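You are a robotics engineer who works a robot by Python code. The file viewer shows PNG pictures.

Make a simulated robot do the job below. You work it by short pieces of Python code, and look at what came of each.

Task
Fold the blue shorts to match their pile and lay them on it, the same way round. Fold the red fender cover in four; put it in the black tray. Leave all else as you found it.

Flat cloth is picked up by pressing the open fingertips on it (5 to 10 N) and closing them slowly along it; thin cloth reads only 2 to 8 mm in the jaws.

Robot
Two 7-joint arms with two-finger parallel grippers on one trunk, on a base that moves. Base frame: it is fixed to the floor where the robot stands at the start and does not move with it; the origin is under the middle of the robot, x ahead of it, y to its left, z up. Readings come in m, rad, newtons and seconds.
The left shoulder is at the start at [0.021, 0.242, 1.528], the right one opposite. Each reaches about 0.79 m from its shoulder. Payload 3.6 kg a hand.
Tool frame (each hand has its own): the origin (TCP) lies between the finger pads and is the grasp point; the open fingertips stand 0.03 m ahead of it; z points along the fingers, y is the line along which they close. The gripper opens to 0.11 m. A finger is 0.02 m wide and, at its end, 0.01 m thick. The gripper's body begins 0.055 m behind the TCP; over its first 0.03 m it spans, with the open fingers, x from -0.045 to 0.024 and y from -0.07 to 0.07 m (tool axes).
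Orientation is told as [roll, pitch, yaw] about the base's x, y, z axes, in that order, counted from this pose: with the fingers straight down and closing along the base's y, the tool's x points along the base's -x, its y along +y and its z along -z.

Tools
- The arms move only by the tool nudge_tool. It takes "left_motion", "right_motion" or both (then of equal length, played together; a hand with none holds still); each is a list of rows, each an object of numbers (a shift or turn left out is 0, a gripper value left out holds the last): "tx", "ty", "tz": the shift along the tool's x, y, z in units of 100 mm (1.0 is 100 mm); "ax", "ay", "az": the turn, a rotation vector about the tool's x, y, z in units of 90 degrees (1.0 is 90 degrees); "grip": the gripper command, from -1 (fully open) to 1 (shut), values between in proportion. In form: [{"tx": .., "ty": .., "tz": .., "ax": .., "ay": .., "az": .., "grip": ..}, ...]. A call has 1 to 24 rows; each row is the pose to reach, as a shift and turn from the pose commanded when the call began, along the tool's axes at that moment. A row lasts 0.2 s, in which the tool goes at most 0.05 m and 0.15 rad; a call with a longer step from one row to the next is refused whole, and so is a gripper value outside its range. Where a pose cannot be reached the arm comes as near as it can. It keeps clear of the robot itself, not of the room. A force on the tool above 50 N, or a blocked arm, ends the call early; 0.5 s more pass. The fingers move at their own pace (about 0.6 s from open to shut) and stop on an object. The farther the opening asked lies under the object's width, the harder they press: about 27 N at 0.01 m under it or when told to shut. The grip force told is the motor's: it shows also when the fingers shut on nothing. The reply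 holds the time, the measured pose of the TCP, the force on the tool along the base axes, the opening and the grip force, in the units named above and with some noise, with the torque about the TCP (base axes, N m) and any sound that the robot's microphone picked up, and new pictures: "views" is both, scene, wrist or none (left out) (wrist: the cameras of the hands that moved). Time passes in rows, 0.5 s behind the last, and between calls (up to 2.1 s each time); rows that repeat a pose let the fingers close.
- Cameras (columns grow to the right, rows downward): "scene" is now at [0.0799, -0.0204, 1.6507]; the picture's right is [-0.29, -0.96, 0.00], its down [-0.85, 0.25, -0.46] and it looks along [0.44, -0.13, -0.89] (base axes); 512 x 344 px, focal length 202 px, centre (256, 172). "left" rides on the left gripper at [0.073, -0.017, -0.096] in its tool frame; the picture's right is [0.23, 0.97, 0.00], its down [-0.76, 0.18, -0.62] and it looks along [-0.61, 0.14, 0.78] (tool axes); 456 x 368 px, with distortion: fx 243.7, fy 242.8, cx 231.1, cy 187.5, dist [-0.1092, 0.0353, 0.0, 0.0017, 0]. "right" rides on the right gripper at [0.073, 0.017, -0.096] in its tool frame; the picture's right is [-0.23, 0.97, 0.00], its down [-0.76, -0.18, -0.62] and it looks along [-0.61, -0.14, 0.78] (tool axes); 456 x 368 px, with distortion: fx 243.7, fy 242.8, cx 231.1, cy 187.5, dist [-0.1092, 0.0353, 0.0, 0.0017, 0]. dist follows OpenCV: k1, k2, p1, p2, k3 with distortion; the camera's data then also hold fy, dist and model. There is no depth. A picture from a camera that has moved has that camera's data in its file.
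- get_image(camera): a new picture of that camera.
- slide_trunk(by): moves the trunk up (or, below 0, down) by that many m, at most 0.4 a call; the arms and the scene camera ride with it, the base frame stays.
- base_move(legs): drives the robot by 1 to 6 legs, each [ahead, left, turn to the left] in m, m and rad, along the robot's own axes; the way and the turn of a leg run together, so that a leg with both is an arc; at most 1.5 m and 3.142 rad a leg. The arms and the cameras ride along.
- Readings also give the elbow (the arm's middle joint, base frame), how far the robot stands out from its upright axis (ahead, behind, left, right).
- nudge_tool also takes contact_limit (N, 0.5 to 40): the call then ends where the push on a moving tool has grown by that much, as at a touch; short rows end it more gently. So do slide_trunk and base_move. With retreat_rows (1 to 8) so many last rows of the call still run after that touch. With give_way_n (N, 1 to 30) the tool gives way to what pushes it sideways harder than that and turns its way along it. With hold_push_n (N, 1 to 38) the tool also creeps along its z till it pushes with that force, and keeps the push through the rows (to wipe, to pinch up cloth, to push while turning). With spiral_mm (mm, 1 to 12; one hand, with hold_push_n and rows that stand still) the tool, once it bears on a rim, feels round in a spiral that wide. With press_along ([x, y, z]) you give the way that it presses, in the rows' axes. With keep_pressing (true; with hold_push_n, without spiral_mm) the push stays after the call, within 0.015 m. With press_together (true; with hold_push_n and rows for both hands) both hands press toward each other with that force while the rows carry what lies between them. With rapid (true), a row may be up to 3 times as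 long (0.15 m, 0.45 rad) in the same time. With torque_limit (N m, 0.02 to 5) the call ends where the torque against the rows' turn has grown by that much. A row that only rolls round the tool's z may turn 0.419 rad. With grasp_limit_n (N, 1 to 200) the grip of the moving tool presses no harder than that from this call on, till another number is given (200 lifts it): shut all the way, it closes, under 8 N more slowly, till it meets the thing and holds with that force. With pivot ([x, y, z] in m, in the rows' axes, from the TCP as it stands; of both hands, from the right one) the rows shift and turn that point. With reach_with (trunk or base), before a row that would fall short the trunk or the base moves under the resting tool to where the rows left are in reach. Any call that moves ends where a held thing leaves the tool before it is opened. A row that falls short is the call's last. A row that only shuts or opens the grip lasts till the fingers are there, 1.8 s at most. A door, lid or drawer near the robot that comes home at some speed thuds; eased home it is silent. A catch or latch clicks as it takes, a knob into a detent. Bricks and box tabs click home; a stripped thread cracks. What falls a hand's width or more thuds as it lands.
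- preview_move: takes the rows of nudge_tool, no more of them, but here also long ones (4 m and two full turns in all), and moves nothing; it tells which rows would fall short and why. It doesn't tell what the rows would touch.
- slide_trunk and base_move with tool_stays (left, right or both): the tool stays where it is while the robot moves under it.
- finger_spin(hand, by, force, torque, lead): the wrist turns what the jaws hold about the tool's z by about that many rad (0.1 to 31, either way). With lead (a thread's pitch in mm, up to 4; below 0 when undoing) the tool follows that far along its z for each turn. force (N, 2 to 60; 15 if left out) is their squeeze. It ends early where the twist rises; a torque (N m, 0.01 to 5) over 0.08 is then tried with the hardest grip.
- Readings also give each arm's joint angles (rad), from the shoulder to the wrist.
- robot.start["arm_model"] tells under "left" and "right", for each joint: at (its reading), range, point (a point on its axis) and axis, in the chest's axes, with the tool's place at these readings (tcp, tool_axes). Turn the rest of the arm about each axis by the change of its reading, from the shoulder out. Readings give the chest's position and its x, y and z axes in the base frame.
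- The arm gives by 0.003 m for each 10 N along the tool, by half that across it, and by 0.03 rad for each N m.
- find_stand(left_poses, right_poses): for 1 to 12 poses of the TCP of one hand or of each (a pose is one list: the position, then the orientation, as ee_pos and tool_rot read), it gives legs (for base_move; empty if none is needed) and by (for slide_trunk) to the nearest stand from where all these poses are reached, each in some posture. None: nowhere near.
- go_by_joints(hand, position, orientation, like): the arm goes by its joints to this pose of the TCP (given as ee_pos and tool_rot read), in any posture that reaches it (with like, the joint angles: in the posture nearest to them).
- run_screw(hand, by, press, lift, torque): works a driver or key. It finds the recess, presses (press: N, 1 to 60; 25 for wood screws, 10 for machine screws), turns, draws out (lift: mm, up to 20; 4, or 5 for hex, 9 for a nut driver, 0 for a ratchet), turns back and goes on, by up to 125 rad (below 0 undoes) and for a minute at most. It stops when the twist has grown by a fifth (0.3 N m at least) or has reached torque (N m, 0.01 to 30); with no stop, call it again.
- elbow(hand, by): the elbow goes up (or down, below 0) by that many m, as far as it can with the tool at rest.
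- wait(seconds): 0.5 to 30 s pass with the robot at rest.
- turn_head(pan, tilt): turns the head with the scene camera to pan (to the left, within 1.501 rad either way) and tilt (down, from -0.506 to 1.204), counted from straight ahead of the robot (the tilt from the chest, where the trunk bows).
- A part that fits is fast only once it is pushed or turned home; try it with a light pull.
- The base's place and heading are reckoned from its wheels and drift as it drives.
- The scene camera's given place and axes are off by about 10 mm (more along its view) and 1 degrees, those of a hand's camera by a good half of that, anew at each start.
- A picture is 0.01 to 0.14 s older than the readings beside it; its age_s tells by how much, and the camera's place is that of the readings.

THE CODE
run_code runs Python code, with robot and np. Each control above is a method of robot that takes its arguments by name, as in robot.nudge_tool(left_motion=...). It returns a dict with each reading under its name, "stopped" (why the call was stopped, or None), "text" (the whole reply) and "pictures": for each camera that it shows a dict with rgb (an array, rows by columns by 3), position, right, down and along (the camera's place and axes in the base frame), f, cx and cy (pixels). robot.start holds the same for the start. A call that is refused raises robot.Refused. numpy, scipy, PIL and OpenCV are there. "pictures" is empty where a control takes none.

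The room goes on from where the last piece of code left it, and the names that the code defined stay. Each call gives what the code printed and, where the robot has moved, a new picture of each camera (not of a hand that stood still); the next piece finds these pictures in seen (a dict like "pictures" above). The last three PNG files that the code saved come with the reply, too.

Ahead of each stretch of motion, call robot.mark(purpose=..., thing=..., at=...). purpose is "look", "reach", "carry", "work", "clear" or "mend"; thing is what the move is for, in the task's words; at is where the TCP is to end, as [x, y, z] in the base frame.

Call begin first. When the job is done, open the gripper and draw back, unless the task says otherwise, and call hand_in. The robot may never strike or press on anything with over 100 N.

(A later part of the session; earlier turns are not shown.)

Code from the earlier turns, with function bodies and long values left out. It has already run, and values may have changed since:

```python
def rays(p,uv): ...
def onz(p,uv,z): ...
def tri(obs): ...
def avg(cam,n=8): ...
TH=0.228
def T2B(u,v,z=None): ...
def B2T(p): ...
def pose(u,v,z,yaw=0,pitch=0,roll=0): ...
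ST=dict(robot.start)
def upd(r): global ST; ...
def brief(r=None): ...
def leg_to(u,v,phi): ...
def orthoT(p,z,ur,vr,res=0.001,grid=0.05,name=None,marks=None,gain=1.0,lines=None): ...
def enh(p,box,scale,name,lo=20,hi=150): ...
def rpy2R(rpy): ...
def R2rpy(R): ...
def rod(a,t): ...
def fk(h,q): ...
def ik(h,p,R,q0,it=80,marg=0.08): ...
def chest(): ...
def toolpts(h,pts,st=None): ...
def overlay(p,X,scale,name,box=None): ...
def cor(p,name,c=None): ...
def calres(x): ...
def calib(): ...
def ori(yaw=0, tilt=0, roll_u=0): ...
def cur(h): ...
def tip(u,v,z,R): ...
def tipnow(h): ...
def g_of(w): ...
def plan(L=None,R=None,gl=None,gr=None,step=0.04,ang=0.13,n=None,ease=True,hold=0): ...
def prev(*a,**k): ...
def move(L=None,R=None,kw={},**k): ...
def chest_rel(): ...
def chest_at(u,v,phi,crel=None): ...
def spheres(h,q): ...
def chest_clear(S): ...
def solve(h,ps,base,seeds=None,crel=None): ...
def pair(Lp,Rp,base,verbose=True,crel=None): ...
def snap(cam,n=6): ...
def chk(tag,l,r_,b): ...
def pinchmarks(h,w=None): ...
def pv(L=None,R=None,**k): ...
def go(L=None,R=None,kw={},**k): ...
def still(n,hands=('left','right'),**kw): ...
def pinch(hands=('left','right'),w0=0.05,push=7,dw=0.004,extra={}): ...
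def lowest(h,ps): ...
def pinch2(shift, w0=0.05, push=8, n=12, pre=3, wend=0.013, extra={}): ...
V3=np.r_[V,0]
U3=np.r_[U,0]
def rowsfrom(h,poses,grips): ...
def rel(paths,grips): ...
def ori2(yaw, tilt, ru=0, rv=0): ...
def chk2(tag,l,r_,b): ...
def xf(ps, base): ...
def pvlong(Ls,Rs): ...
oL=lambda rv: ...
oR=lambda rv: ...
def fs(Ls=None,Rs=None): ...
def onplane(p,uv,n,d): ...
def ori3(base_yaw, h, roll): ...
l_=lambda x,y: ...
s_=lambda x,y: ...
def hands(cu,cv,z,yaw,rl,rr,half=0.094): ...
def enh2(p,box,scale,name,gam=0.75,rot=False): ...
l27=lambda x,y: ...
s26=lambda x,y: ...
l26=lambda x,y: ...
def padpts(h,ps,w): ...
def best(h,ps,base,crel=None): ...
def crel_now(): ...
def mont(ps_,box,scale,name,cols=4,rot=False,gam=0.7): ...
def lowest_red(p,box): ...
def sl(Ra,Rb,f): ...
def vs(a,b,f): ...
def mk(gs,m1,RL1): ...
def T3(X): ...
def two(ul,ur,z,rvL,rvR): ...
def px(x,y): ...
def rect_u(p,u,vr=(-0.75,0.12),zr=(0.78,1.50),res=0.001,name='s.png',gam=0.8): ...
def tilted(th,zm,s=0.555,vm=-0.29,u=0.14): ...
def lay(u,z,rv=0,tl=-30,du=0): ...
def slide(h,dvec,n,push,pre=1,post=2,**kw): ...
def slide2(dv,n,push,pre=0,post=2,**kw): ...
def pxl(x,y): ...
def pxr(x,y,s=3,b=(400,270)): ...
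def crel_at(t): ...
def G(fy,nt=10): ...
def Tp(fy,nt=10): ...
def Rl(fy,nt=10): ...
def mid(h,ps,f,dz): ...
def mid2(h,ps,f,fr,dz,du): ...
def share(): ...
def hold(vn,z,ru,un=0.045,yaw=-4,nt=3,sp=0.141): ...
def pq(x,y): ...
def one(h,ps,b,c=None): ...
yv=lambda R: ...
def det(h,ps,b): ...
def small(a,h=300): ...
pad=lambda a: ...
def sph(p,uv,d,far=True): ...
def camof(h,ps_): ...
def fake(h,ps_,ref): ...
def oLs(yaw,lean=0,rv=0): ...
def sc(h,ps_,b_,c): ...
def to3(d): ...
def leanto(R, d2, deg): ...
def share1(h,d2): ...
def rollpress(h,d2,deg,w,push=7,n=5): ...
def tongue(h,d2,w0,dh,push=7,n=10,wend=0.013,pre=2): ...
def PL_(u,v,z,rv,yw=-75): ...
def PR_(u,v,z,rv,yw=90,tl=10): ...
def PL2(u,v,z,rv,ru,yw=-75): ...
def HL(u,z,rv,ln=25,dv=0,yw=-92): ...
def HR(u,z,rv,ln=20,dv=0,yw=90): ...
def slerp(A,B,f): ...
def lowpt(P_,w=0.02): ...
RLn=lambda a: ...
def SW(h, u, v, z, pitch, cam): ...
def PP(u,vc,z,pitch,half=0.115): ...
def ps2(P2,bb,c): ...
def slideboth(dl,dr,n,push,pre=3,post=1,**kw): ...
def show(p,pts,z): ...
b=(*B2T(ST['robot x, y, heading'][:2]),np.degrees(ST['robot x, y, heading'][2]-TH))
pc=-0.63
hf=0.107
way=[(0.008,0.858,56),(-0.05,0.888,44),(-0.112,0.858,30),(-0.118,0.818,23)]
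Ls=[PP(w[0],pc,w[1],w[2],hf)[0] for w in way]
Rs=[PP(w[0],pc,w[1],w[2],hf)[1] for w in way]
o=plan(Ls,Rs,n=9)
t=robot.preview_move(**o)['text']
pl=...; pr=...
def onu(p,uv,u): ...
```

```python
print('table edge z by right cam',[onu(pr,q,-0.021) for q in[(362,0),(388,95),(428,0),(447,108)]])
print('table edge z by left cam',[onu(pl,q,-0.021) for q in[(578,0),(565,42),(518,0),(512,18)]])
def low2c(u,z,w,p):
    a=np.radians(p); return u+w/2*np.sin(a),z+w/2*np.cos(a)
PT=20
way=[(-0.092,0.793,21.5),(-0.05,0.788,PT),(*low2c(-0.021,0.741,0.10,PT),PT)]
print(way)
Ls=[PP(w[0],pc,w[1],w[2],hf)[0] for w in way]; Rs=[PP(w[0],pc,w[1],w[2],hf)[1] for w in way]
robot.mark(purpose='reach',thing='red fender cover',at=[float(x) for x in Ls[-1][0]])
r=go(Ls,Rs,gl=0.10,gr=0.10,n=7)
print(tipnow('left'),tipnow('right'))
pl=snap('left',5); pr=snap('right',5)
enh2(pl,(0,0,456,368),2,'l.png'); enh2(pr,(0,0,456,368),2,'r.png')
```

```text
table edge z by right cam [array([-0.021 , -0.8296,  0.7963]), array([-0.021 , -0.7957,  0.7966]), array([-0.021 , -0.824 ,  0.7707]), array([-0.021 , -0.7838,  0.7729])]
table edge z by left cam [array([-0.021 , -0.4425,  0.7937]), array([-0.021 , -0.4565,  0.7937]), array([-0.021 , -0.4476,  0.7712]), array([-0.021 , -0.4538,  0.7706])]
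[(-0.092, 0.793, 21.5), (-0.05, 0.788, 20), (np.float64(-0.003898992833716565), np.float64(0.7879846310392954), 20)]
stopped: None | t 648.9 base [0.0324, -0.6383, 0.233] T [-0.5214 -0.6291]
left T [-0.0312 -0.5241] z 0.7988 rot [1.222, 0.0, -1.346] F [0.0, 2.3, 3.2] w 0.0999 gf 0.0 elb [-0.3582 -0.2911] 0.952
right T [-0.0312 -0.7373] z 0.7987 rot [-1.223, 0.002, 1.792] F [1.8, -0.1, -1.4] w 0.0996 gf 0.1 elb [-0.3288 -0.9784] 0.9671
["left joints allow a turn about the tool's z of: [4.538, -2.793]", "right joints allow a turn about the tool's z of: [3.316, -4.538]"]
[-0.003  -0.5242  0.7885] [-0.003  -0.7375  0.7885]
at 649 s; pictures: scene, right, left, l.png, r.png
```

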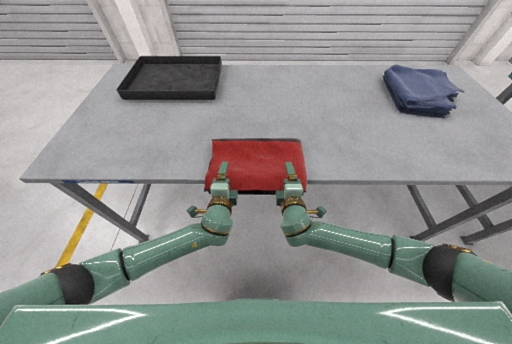

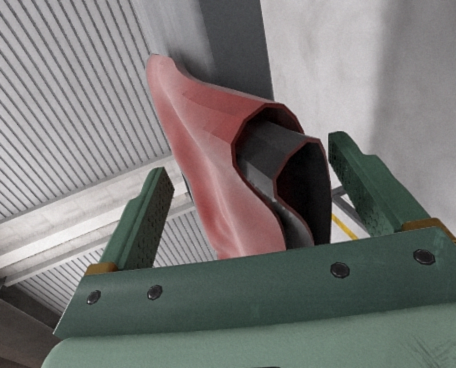

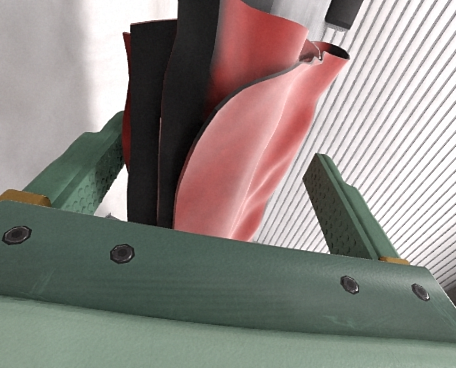

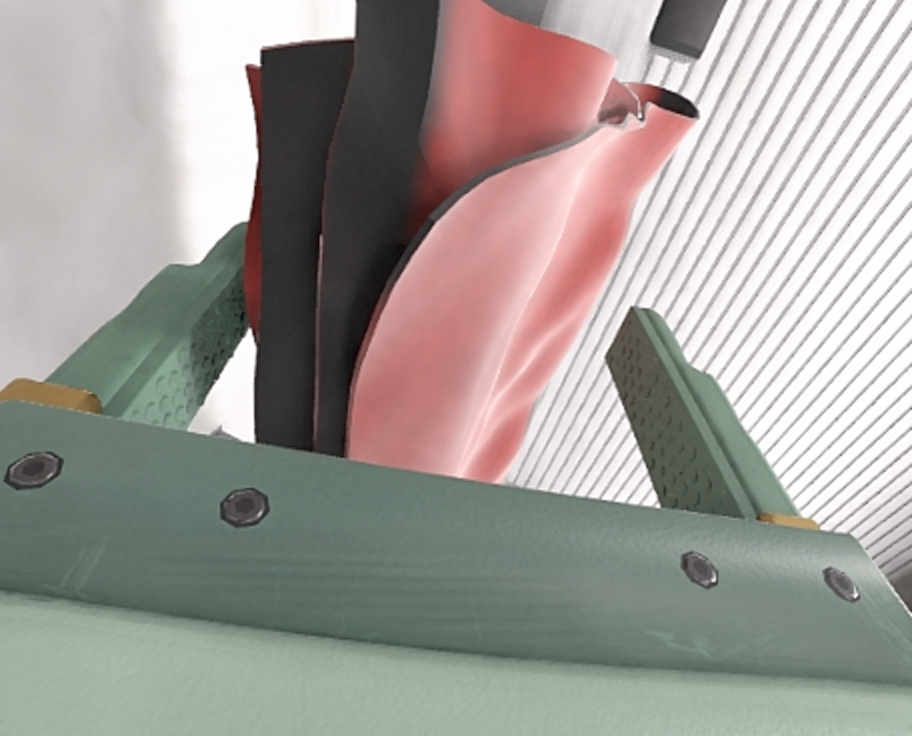

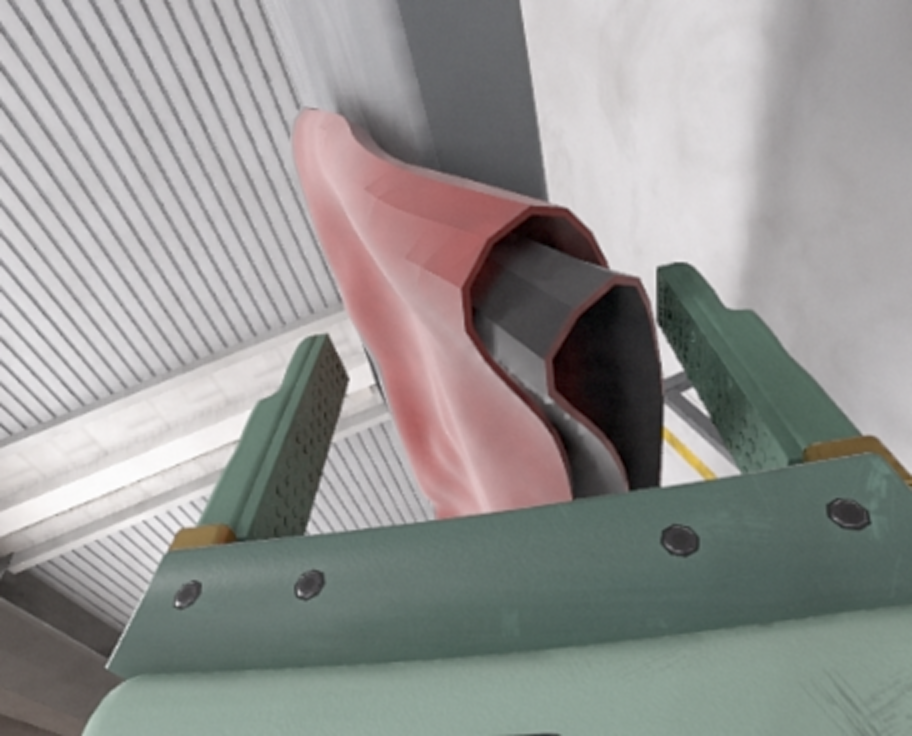

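```python
def uvz(X): return np.r_[B2T(X),X[2]]
def tri2(c0,x0,p,uv):
    o1=np.array(c0); d1=np.array(x0)-o1; d1/=np.linalg.norm(d1)
    o2=uvz(np.array(p['position'])); r=rays(p,np.array(uv)/2)[0]; d2=np.array([r@U3,r@V3,r[2]])
    A=np.c_[d1,-d2]; t=np.linalg.lstsq(A,o2-o1,rcond=None)[0]
    a=o1+t[0]*d1; b_=o2+t[1]*d2
    return np.round((a+b_)/2,4),round(np.linalg.norm(a-b_),4)
cl=(-0.236,-0.4539,0.8458)
print('L4',tri2(cl,(-0.066,-0.4721,0.7635),pl,(246,65)))
print('L3',tri2(cl,(-0.068,-0.4688,0.7687),pl,(261,48)))
cr_=(-0.236,-0.8055,0.847)
print('R inner low',tri2(cr_,(-0.07,-0.7781,0.7837),pr,(640,280)))
print('R inner top',tri2(cr_,(-0.072,-0.7733,0.7986),pr,(553,360)))
print('R outer top',tri2(cr_,(-0.058,-0.7772,0.806),pr,(465,300)))
for u in(-0.015,-0.021,-0.027):
    print(u,[onu(pr,q,u) for q in[(395,0),(437,170),(520,0),(548,195)]],[onu(pl,q,u) for q in[(548,0),(541,25)]])
print(uvz(np.array(pr['position'])),uvz(np.array(pl['position'])))
print('R outer low',[onu(pr,(605,260),u) for u in(-0.04,-0.05,-0.06)])
print('L4 mid',[onu(pl,(245,280),u) for u in(-0.04,-0.05,-0.06)])
```

```text
L4 (array([-0.0491, -0.4728,  0.7549]), np.float64(0.0023))
L3 (array([-0.0545, -0.4688,  0.7622]), np.float64(0.0024))
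R inner low (array([-0.0692, -0.7782,  0.783 ]), np.float64(0.0009))
R inner top (array([-0.0728, -0.7734,  0.7995]), np.float64(0.0012))
R outer top (array([-0.0523, -0.7763,  0.8053]), np.float64(0.0011))
-0.015 [array([-0.015 , -0.8225,  0.7957]), array([-0.015 , -0.7894,  0.796 ]), array([-0.015 , -0.817 ,  0.7703]), array([-0.015 , -0.7752,  0.7701])] [array([-0.015 , -0.4519,  0.7927]), array([-0.015 , -0.456 ,  0.7927])]
-0.021 [array([-0.021 , -0.8222,  0.7972]), array([-0.021 , -0.7909,  0.7974]), array([-0.021 , -0.817 ,  0.7731]), array([-0.021 , -0.7775,  0.773 ])] [array([-0.021 , -0.4521,  0.794 ]), array([-0.021, -0.456,  0.794])]
-0.027 [array([-0.027 , -0.8219,  0.7986]), array([-0.027 , -0.7924,  0.7989]), array([-0.027 , -0.817 ,  0.7759]), array([-0.027 , -0.7797,  0.7758])] [array([-0.027 , -0.4523,  0.7953]), array([-0.027 , -0.456 ,  0.7954])]
[-0.1252 -0.8169  0.8224] [-0.1221 -0.4557  0.8162]
R outer low [array([-0.04  , -0.7666,  0.7706]), array([-0.05  , -0.7725,  0.7767]), array([-0.06  , -0.7784,  0.7828])]
L4 mid [array([-0.04  , -0.52  ,  0.7457]), array([-0.05  , -0.5122,  0.7543]), array([-0.06  , -0.5044,  0.7629])]
at 649 s; pictures: none, as the robot has not moved
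```

```python
seq=[(-0.014,0.733,0.11),(-0.006,0.732,0.11),(-0.012,0.742,0.10),(-0.020,0.753,0.09),(-0.027,0.764,0.078),(-0.030,0.775,0.065),(-0.030,0.786,0.05),(-0.030,0.794,0.038)]
PPs=[PP(low2c(u,z,w,PT)[0],pc,low2c(u,z,w,PT)[1],PT,hf) for u,z,w in seq]
robot.mark(purpose='reach',thing='red fender cover',at=[float(x) for x in PPs[-1][0][0]])
r=rel({'left':[p[0] for p in PPs],'right':[p[1] for p in PPs]},[s[2] for s in seq])
print(tipnow('left'),tipnow('right'))
pl=snap('left',5); pr=snap('right',5)
enh2(pl,(0,0,456,368),2,'l.png'); enh2(pr,(0,0,456,368),2,'r.png')
```

```text
stopped: None | t 651.5 base [0.0324, -0.6383, 0.233] T [-0.5214 -0.6291]
left T [-0.0526 -0.5226] z 0.8225 rot [1.222, 0.0, -1.341] F [0.5, 2.6, 3.1] w 0.0375 gf 0.4 elb [-0.3738 -0.279 ] 0.95
right T [-0.0522 -0.7375] z 0.8217 rot [-1.22, 0.0, 1.803] F [2.0, -0.1, -1.5] w 0.0384 gf 0.0 elb [-0.3388 -0.9946] 0.969
[-0.0244 -0.5226  0.8122] [-0.0241 -0.7374  0.8114]
at 652 s; pictures: scene, right, left, l.png, r.png
```

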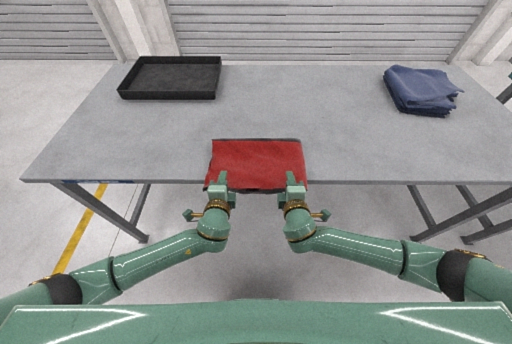

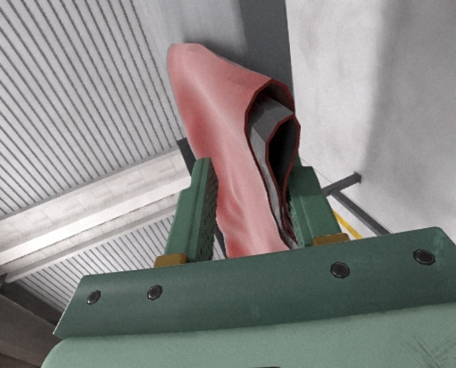

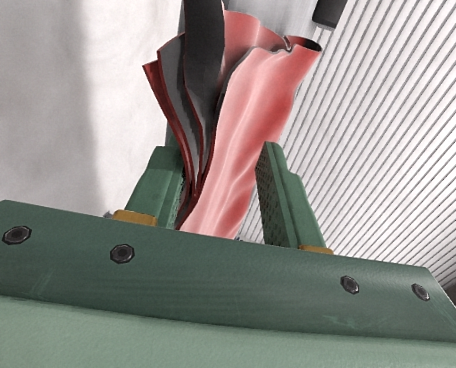

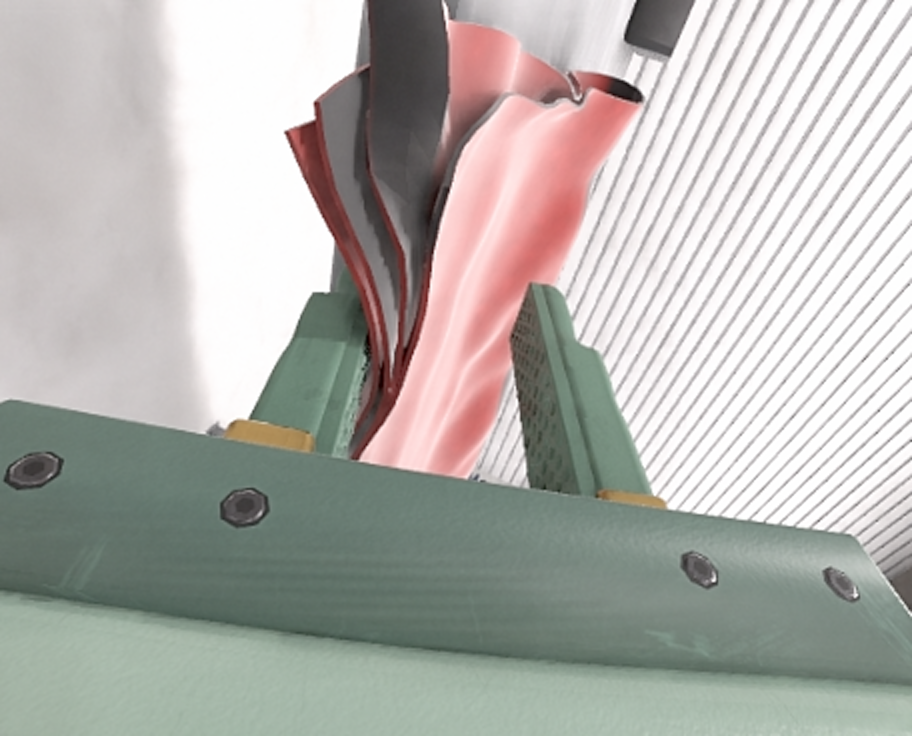

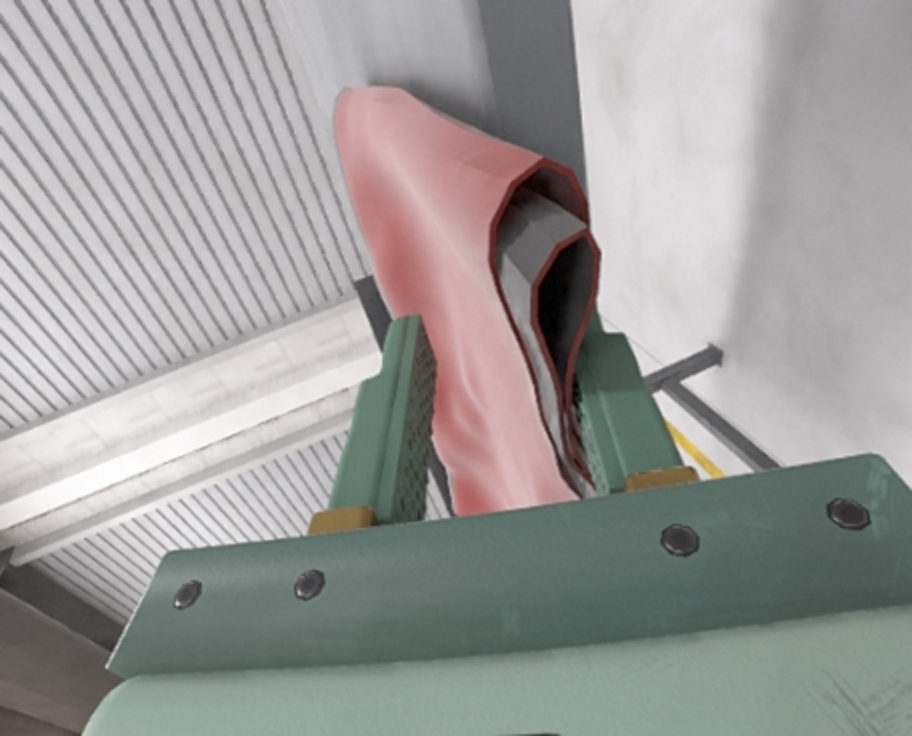

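```python
seq=[(-0.029,0.799,0.028),(-0.028,0.804,0.014),(-0.027,0.808,0.0),(-0.027,0.808,0.0),(-0.027,0.808,0.0)]
PPs=[PP(low2c(u,z,max(w,0.005),PT)[0],pc,low2c(u,z,max(w,0.005),PT)[1],PT,hf) for u,z,w in seq]
r=rel({'left':[p[0] for p in PPs],'right':[p[1] for p in PPs]},[s[2] for s in seq])
print(tipnow('left'),tipnow('right'))
pl=snap('left',5); pr=snap('right',5); ps_=snap('scene',5)
enh2(pl,(100,20,356,260),3.5,'l.png'); enh2(pr,(100,20,356,260),3.5,'r.png')
orthoT(ps_,0.805,(-0.15,0.3),(-0.9,-0.35),res=0.0007,name='o1.png',gain=1.2)
```

```text
stopped: None | t 653.1 base [0.0324, -0.6383, 0.233] T [-0.5214 -0.6291]
left T [-0.0536 -0.5227] z 0.8208 rot [1.222, 0.0, -1.341] F [0.4, 2.4, 3.6] w 0.0054 gf 27.1 elb [-0.3748 -0.2789] 0.95
right T [-0.0542 -0.7371] z 0.8205 rot [-1.229, 0.0, 1.794] F [2.0, -0.1, -1.4] w 0.0051 gf 27.4 elb [-0.3402 -0.9921] 0.9679
[-0.0254 -0.5226  0.8105] [-0.0259 -0.7372  0.8104]
at 653 s; pictures: scene, right, left, l.png, r.png, o1.png
```

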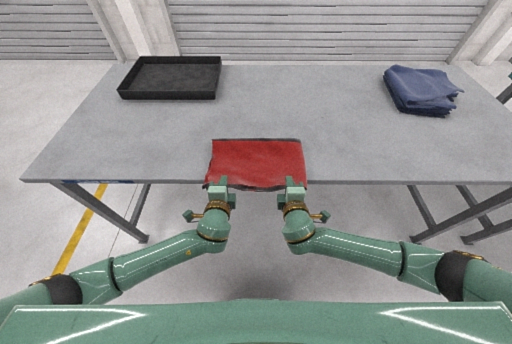

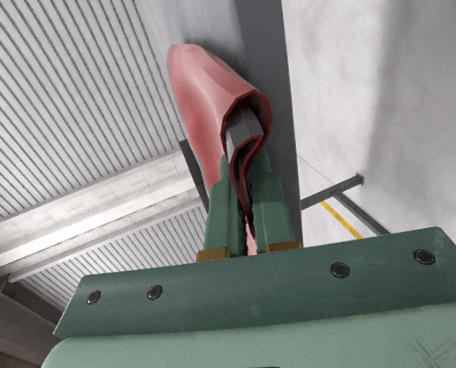

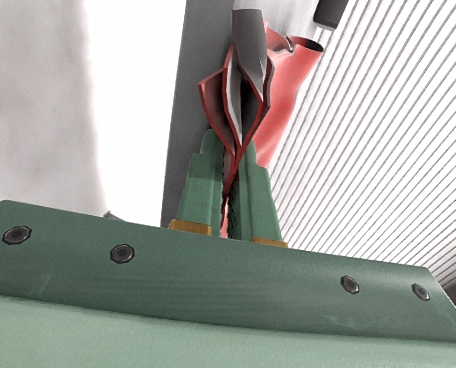

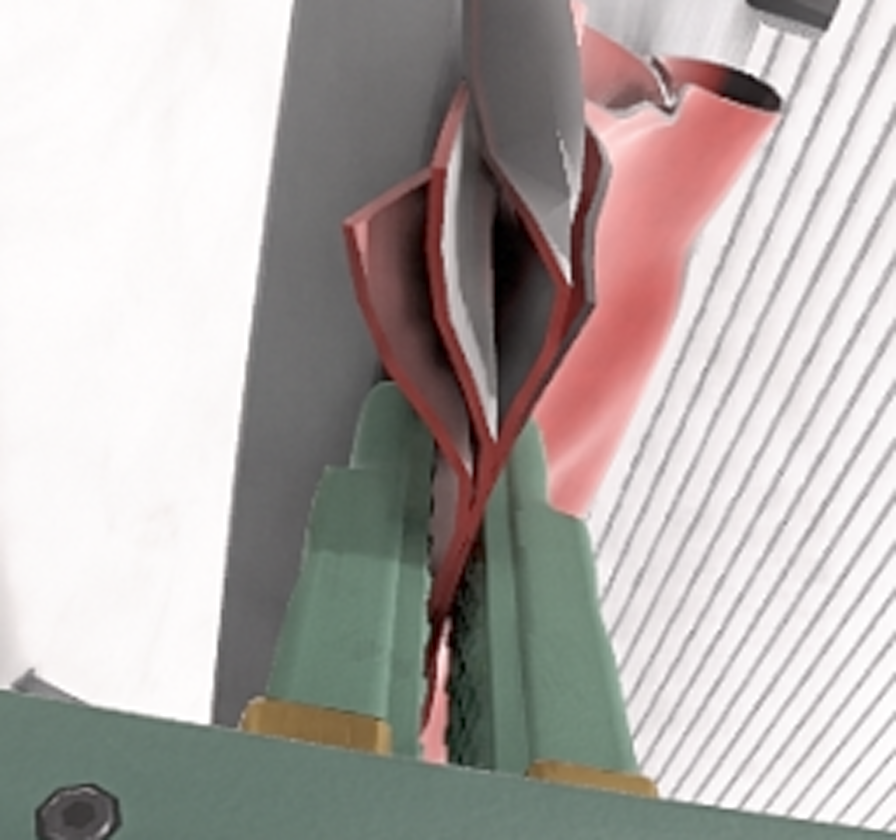

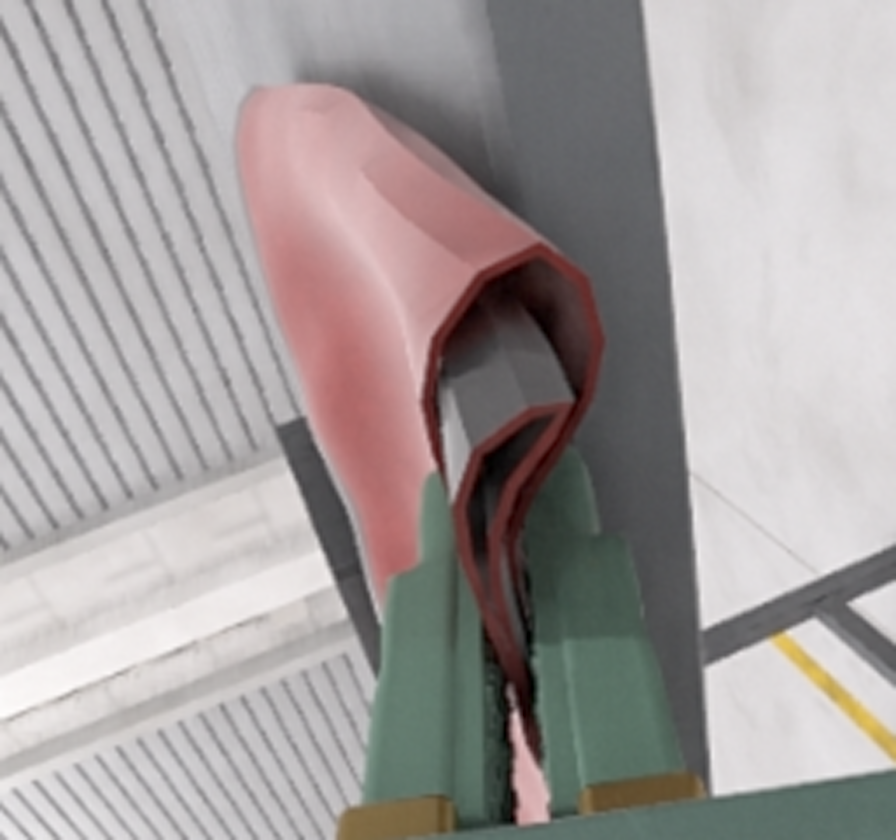

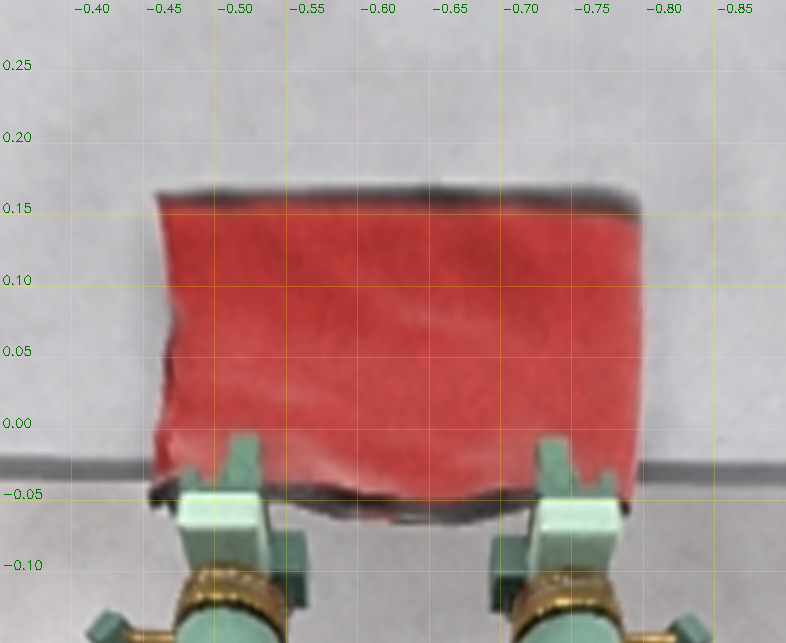

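```python
for w in [(-0.01,0.88,21),(0.03,0.97,21),(0.07,1.06,20),(0.10,1.06,20),(0.10,1.06,25),(0.14,1.06,20)]:
    P=PP(w[0],pc,w[1],w[2],hf); print(w,det('left',P[0],b),det('right',P[1],b))
bt=(-0.165,-0.22,0.0)
for w in [(0.46,1.06,20),(0.62,1.05,20),(0.65,1.02,18),(0.64,0.98,20),(0.62,0.98,20),(0.60,0.95,27),(0.56,0.90,35),(0.53,0.86,45),(0.51,0.835,50),(0.495,0.815,60),(0.495,0.815,65),(0.47,0.83,70),(0.46,0.90,65)]:
    P=PP(w[0],-0.22,w[1],w[2],hf); print(w,det('left',P[0],bt),det('right',P[1],bt),lowpt(P[0],0.005))
orthoT(ps_,0.845,(0.3,0.85),(-0.55,0.1),res=0.0008,name='o1.png',gain=1.6)
```

```text
(-0.01, 0.88, 21) (np.float64(0.123), np.float64(0.6), np.float64(0.115)) (np.float64(0.124), np.float64(0.59), np.float64(0.115))
(0.03, 0.97, 21) (np.float64(0.13), np.float64(0.49), np.float64(0.205)) (np.float64(0.131), np.float64(0.48), np.float64(0.205))
(0.07, 1.06, 20) (np.float64(0.132), np.float64(0.49), np.float64(0.292)) (np.float64(0.133), np.float64(0.48), np.float64(0.292))
(0.1, 1.06, 20) (np.float64(0.132), np.float64(0.61), np.float64(0.292)) (np.float64(0.133), np.float64(0.6), np.float64(0.292))
(0.1, 1.06, 25) (np.float64(0.132), np.float64(0.62), np.float64(0.309)) (np.float64(0.133), np.float64(0.61), np.float64(0.309))
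(0.14, 1.06, 20) (np.float64(0.127), np.float64(0.78), np.float64(0.292)) (np.float64(0.128), np.float64(0.77), np.float64(0.292))
(0.46, 1.06, 20) (np.float64(0.133), np.float64(0.62), np.float64(0.292)) (np.float64(0.131), np.float64(0.62), np.float64(0.292)) (1.023, 1.0483)
(0.62, 1.05, 20) (np.float64(0.099), np.float64(0.66), np.float64(0.282)) (np.float64(0.098), np.float64(0.65), np.float64(0.282)) (1.013, 1.0383)
(0.65, 1.02, 18) (np.float64(0.081), np.float64(0.51), np.float64(0.244)) (np.float64(0.079), np.float64(0.5), np.float64(0.244)) (0.98, 1.0081)
(0.64, 0.98, 20) (np.float64(0.078), np.float64(0.5), np.float64(0.212)) (np.float64(0.077), np.float64(0.49), np.float64(0.212)) (0.943, 0.9683)
(0.62, 0.98, 20) (np.float64(0.09), np.float64(0.59), np.float64(0.212)) (np.float64(0.088), np.float64(0.58), np.float64(0.212)) (0.943, 0.9683)
(0.6, 0.95, 27) (np.float64(0.092), np.float64(0.62), np.float64(0.206)) (np.float64(0.091), np.float64(0.61), np.float64(0.206)) (0.926, 0.9389)
(0.56, 0.9, 35) (np.float64(0.098), np.float64(0.66), np.float64(0.183)) (np.float64(0.097), np.float64(0.66), np.float64(0.183)) (0.891, 0.8898)
(0.53, 0.86, 45) (np.float64(0.097), np.float64(0.67), np.float64(0.172)) (np.float64(0.096), np.float64(0.66), np.float64(0.172)) (0.871, 0.8512)
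(0.51, 0.835, 50) (np.float64(0.097), np.float64(0.67), np.float64(0.16)) (np.float64(0.096), np.float64(0.66), np.float64(0.16)) (0.855, 0.827)
(0.495, 0.815, 60) (np.float64(0.091), np.float64(0.62), np.float64(0.162)) (np.float64(0.089), np.float64(0.61), np.float64(0.162)) (0.854, 0.8087)
(0.495, 0.815, 65) (np.float64(0.085), np.float64(0.57), np.float64(0.171)) (np.float64(0.083), np.float64(0.56), np.float64(0.171)) (0.862, 0.8097)
(0.47, 0.83, 70) (np.float64(0.095), np.float64(0.63), np.float64(0.193)) (np.float64(0.093), np.float64(0.62), np.float64(0.193)) (0.886, 0.8257)
(0.46, 0.9, 65) (np.float64(0.111), np.float64(0.76), np.float64(0.256)) (np.float64(0.11), np.float64(0.75), np.float64(0.256)) (0.947, 0.8947)
at 653 s; pictures: o1.png
```

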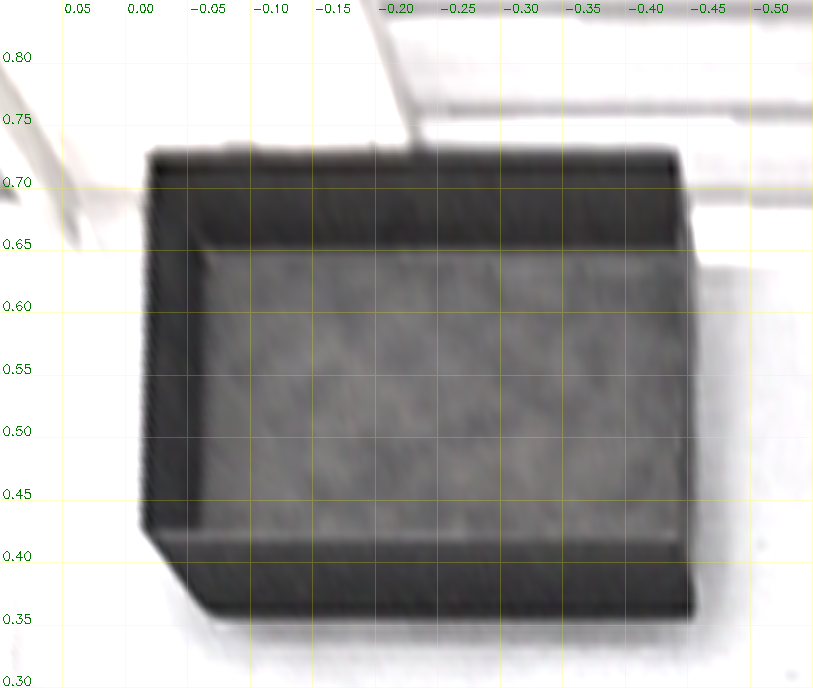

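```python
way=[(-0.015,0.87,20),(0.03,0.97,20),(0.10,1.065,20)]
Ls=[PP(w[0],pc,w[1],w[2],hf)[0] for w in way]; Rs=[PP(w[0],pc,w[1],w[2],hf)[1] for w in way]
robot.mark(purpose='carry',thing='red fender cover',at=[float(x) for x in Ls[-1][0]])
r=go(Ls,Rs,step=0.028)
print(tipnow('left'),tipnow('right'))
pl=snap('left',4); pr=snap('right',4); ps_=snap('scene',4)
enh2(pl,(0,0,456,368),2,'l.png'); enh2(pr,(0,0,456,368),2,'r.png'); enh2(ps_,(156,60,356,200),4.5,'s.png')
```

```text
stopped: None | t 656.7 base [0.0324, -0.6383, 0.233] T [-0.5214 -0.6291]
left T [ 0.0714 -0.5233] z 1.0751 rot [1.22, -0.003, -1.347] F [0.3, 2.0, 2.7] w 0.0054 gf 26.8 elb [-0.2515 -0.3042] 1.016
right T [ 0.0729 -0.7364] z 1.0751 rot [-1.22, -0.003, 1.801] F [1.4, 0.0, -2.0] w 0.0051 gf 26.6 elb [-0.2309 -0.9815] 1.0492
["left joints allow a turn about the tool's z of: [4.189, -1.745]", "right joints allow a turn about the tool's z of: [2.443, -4.189]"]
[ 0.0995 -0.5235  1.0648] [ 0.101  -0.7363  1.0648]
at 657 s; pictures: scene, right, left, l.png, r.png, s.png
```

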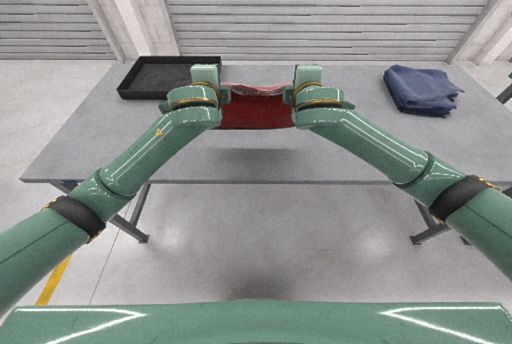

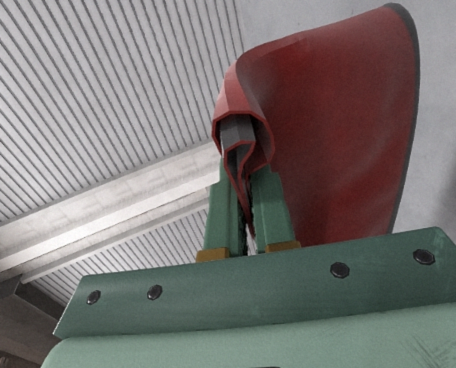

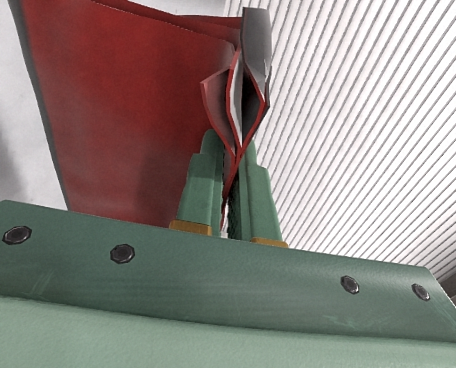

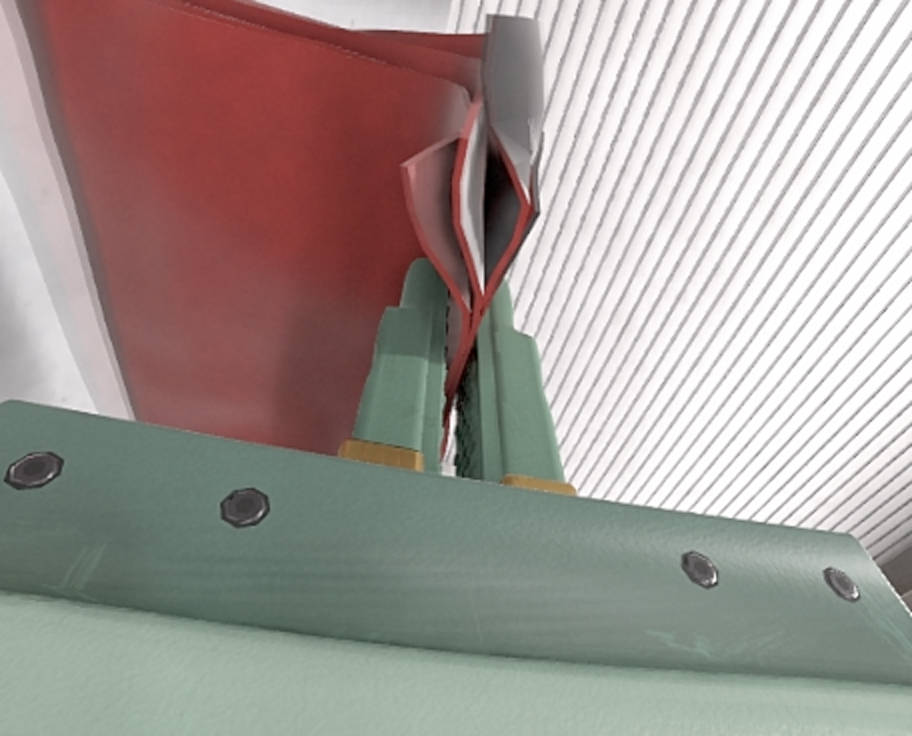

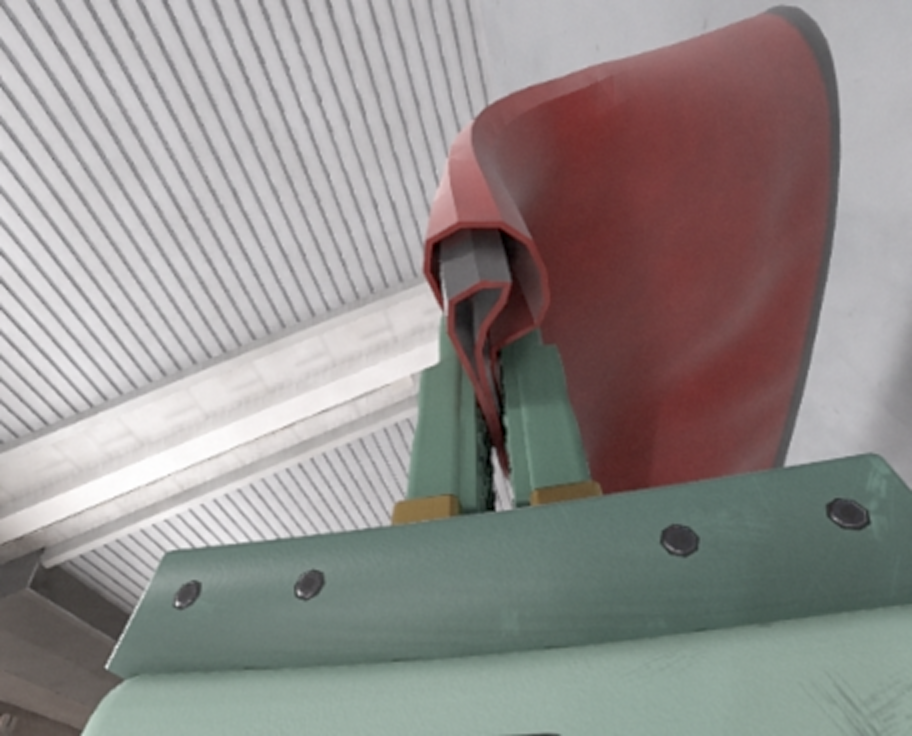

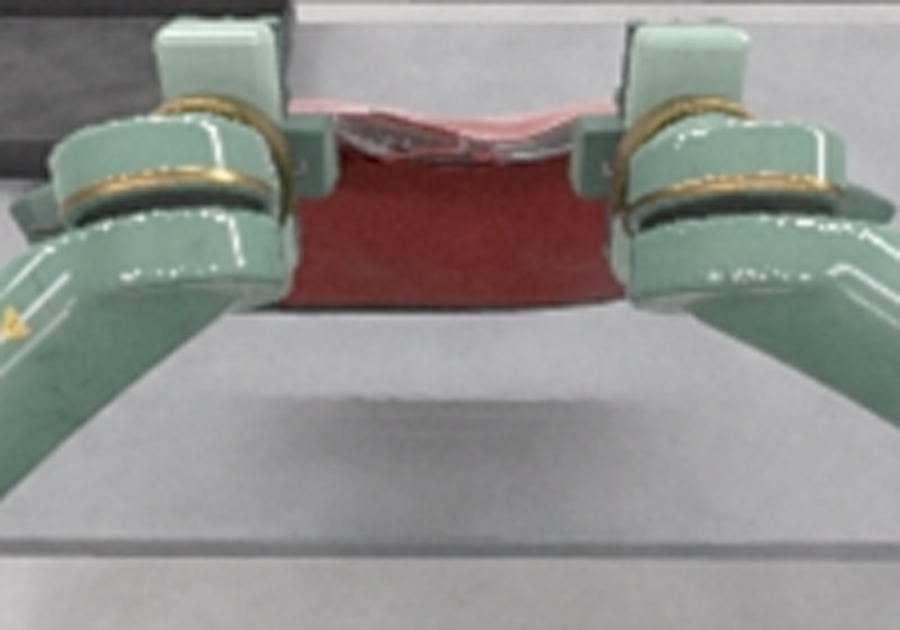

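```python
def line_uz(obs):
    A=[];B=[]
    for p,uv in obs:
        o=uvz(np.array(p['position'])); r=rays(p,np.array(uv))[0]; d=np.array([r@U3,r[2]]); d/=np.linalg.norm(d)
        n=np.array([-d[1],d[0]]); A.append(n); B.append(n@o[[0,2]])
    return np.linalg.lstsq(np.array(A),np.array(B),rcond=None)[0]
print('mid',line_uz([(ps_,(256,129)),(pr,(392,232))]),line_uz([(ps_,(256,129)),(pl,(62,207))]))
print('right end',line_uz([(ps_,(292,127.5)),(pr,(418,100))]),'left',line_uz([(ps_,(218,128.5)),(pl,(30,110))]))
for u in(0.12,0.14,0.16): print(u,onu(pr,(810,15),u),onu(pr,(838,120),u),onu(pl,(10,20),u))
print(leg_to(-0.165,-0.232,0.0))
```

```text
mid [0.0984 0.9161] [0.083  0.9305]
right end [0.107  0.9144] left [0.0713 0.9434]
0.12 [ 0.12   -0.7916  0.9285] [ 0.12   -0.7529  0.9048] [ 0.12   -0.4967  0.8684]
0.14 [ 0.14   -0.788   0.9043] [ 0.14   -0.7438  0.8772] [ 0.14   -0.5027  0.8362]
0.16 [ 0.16   -0.7843  0.88  ] [ 0.16   -0.7346  0.8495] [ 0.16   -0.5087  0.804 ]
[0.3573679497453445, 0.3962126491825151, -0.0050000000000000044]
at 657 s; pictures: none, as the robot has not moved
```

```python
robot.mark(purpose='carry',thing='red fender cover',at=[float(x) for x in T2B(0.43,-0.125,1.075)])
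r=upd(robot.base_move(legs=[leg_to(-0.165,-0.232,0.0)])); brief(r)
b=(*B2T(ST['robot x, y, heading'][:2]),np.degrees(ST['robot x, y, heading'][2]-TH)); crl=crel_now(); print(b)
print(tipnow('left'),tipnow('right'))
pl=snap('left',5); pr=snap('right',5); ps_=snap('scene',6)
enh2(pl,(0,0,456,368),2,'l.png'); enh2(pr,(0,0,456,368),2,'r.png'); enh2(ps_,(156,50,356,190),4.5,'s.png',gam=0.6)
```

```text
stopped: None | t 662.3 base [0.2849, -0.1642, 0.224] T [-0.1682 -0.2243]
left T [ 0.4286 -0.1236] z 1.0751 rot [1.22, -0.003, -1.356] F [0.2, 2.5, 2.4] w 0.0054 gf 27.2 elb [0.1081 0.0986] 1.0161
right T [ 0.4276 -0.3363] z 1.0762 rot [-1.218, 0.004, 1.792] F [1.7, -0.1, -1.9] w 0.0051 gf 26.9 elb [ 0.1223 -0.578 ] 1.049
(np.float64(-0.16824983166504734), np.float64(-0.22434644188837696), np.float64(-0.2291831180523295))
[ 0.4567 -0.124   1.0648] [ 0.4557 -0.3365  1.0658]
at 662 s; pictures: scene, right, left, l.png, r.png, s.png
```

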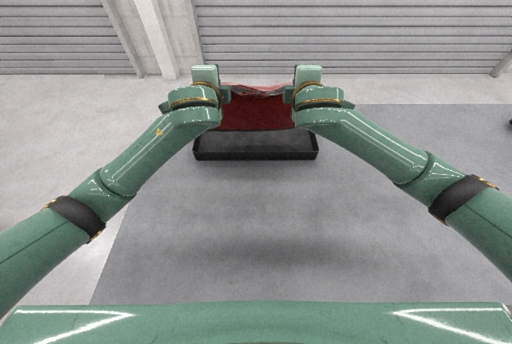

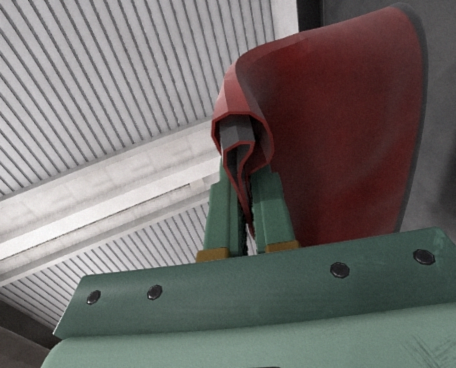

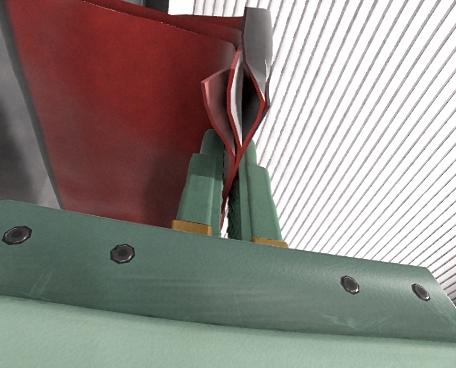

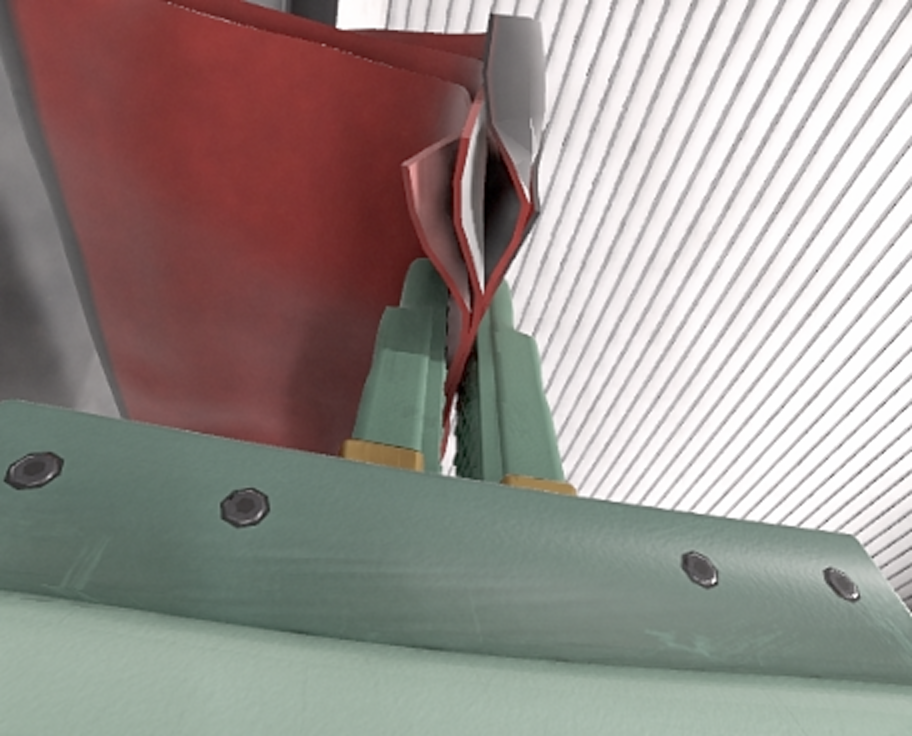

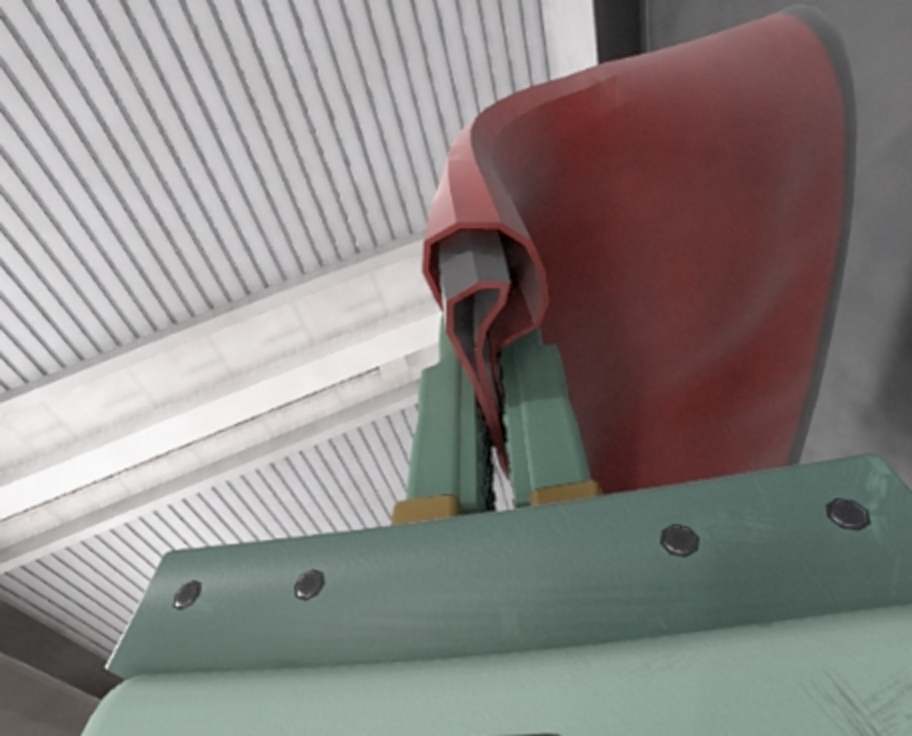

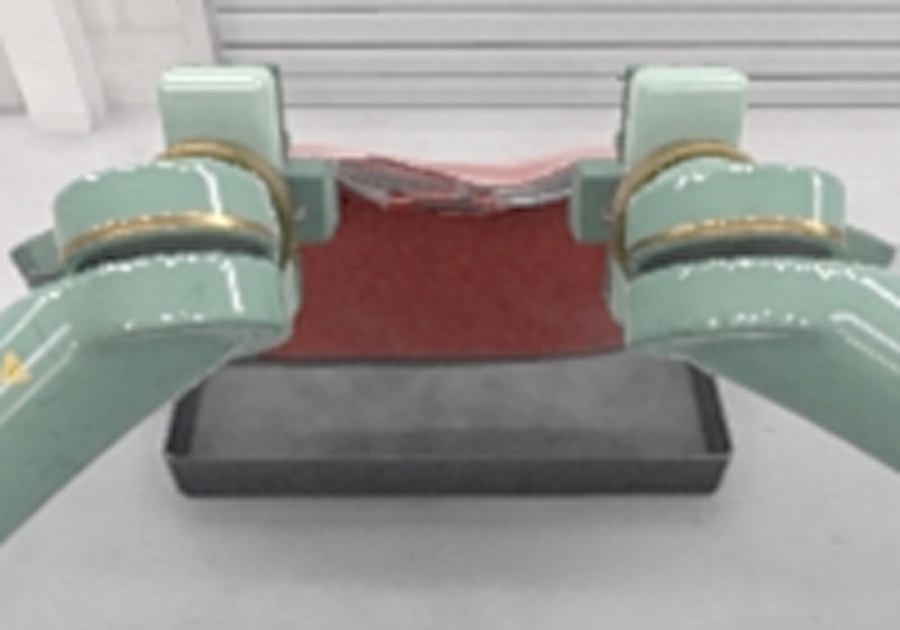

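```python
def sp(x,y): return (156+(x+0.5)/4.5-0.5,50+(y+0.5)/4.5-0.5)
for q in [(183,497),(716,494)]: print('bottom',np.round(uvz(onz(ps_,sp(*q),0.799)),4))
for z in(0.845,0.85,0.855,0.86):
    print(z,[np.round(uvz(onz(ps_,sp(*q),z)),4) for q in [(164,456),(734,454),(186,393),(712,378)]])
print('floor sides',[np.round(uvz(onz(ps_,sp(*q),0.803)),4) for q in [(190,452),(708,450),(204,380),(692,370)]])
# far rim from the right hand camera
print('far rim top, right cam',[onu(pr,(595,10),u) for u in(0.70,0.72,0.74)],'floor line',[onu(pr,(642,10),u) for u in(0.70,0.72,0.74)])
print('far rim top, left cam',[onu(pl,(336,10),u) for u in(0.70,0.72,0.74)],'floor line',[onu(pl,(290,5),u) for u in(0.70,0.72,0.74)])
print('edge',line_uz([(ps_,sp(450,364)),(pr,(401,228))]),line_uz([(ps_,sp(450,364)),(pl,(60,207))]))
for u in(0.46,0.48,0.50): print(u,onu(pr,(820,15),u),onu(pr,(855,120),u),onu(pr,(803,455),u),onu(pl,(5,20),u),onu(pl,(118,412),u))
```

```text
bottom [ 0.4234 -0.0161  0.799 ]
bottom [ 0.4216 -0.44    0.799 ]
0.845 [array([ 0.4264, -0.0124,  0.845 ]), array([ 0.4235, -0.4429,  0.845 ]), array([ 0.4923, -0.0187,  0.845 ]), array([ 0.5046, -0.4406,  0.845 ])]
0.85 [array([ 0.422 , -0.0144,  0.85  ]), array([ 0.4192, -0.4408,  0.85  ]), array([ 0.4873, -0.0207,  0.85  ]), array([ 0.4995, -0.4385,  0.85  ])]
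0.855 [array([ 0.4176, -0.0164,  0.855 ]), array([ 0.4149, -0.4387,  0.855 ]), array([ 0.4823, -0.0226,  0.855 ]), array([ 0.4944, -0.4364,  0.855 ])]
0.86 [array([ 0.4133, -0.0184,  0.86  ]), array([ 0.4105, -0.4365,  0.86  ]), array([ 0.4773, -0.0246,  0.86  ]), array([ 0.4892, -0.4343,  0.86  ])]
floor sides [array([ 0.4671, -0.0159,  0.803 ]), array([ 0.4646, -0.4402,  0.803 ]), array([ 0.5499, -0.0154,  0.803 ]), array([ 0.5577, -0.4424,  0.803 ])]
far rim top, right cam [array([ 0.7   , -0.3989,  0.8672]), array([ 0.72  , -0.398 ,  0.8544]), array([ 0.74  , -0.3971,  0.8417])] floor line [array([ 0.7   , -0.3913,  0.8271]), array([ 0.72  , -0.39  ,  0.8122]), array([ 0.74  , -0.3887,  0.7972])]
far rim top, left cam [array([ 0.7   , -0.0838,  0.8646]), array([ 0.72  , -0.0855,  0.852 ]), array([ 0.74  , -0.0871,  0.8394])] floor line [array([ 0.7   , -0.0886,  0.8255]), array([ 0.72  , -0.0906,  0.8107]), array([ 0.74  , -0.0925,  0.7959])]
edge [0.4443 0.9193] [0.4444 0.9192]
0.46 [ 0.46   -0.3942  0.9432] [ 0.46   -0.3584  0.9176] [ 0.46   -0.1663  0.893 ] [ 0.46   -0.0922  0.8947] [ 0.46   -0.2747  0.8924]
0.48 [ 0.48   -0.3908  0.9184] [ 0.48   -0.3494  0.8886] [ 0.48   -0.1268  0.8601] [ 0.48   -0.0984  0.862 ] [ 0.48   -0.3111  0.8593]
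0.5 [ 0.5    -0.3874  0.8935] [ 0.5    -0.3403  0.8597] [ 0.5    -0.0873  0.8273] [ 0.5    -0.1047  0.8293] [ 0.5    -0.3475  0.8263]
at 662 s; pictures: none, as the robot has not moved
```

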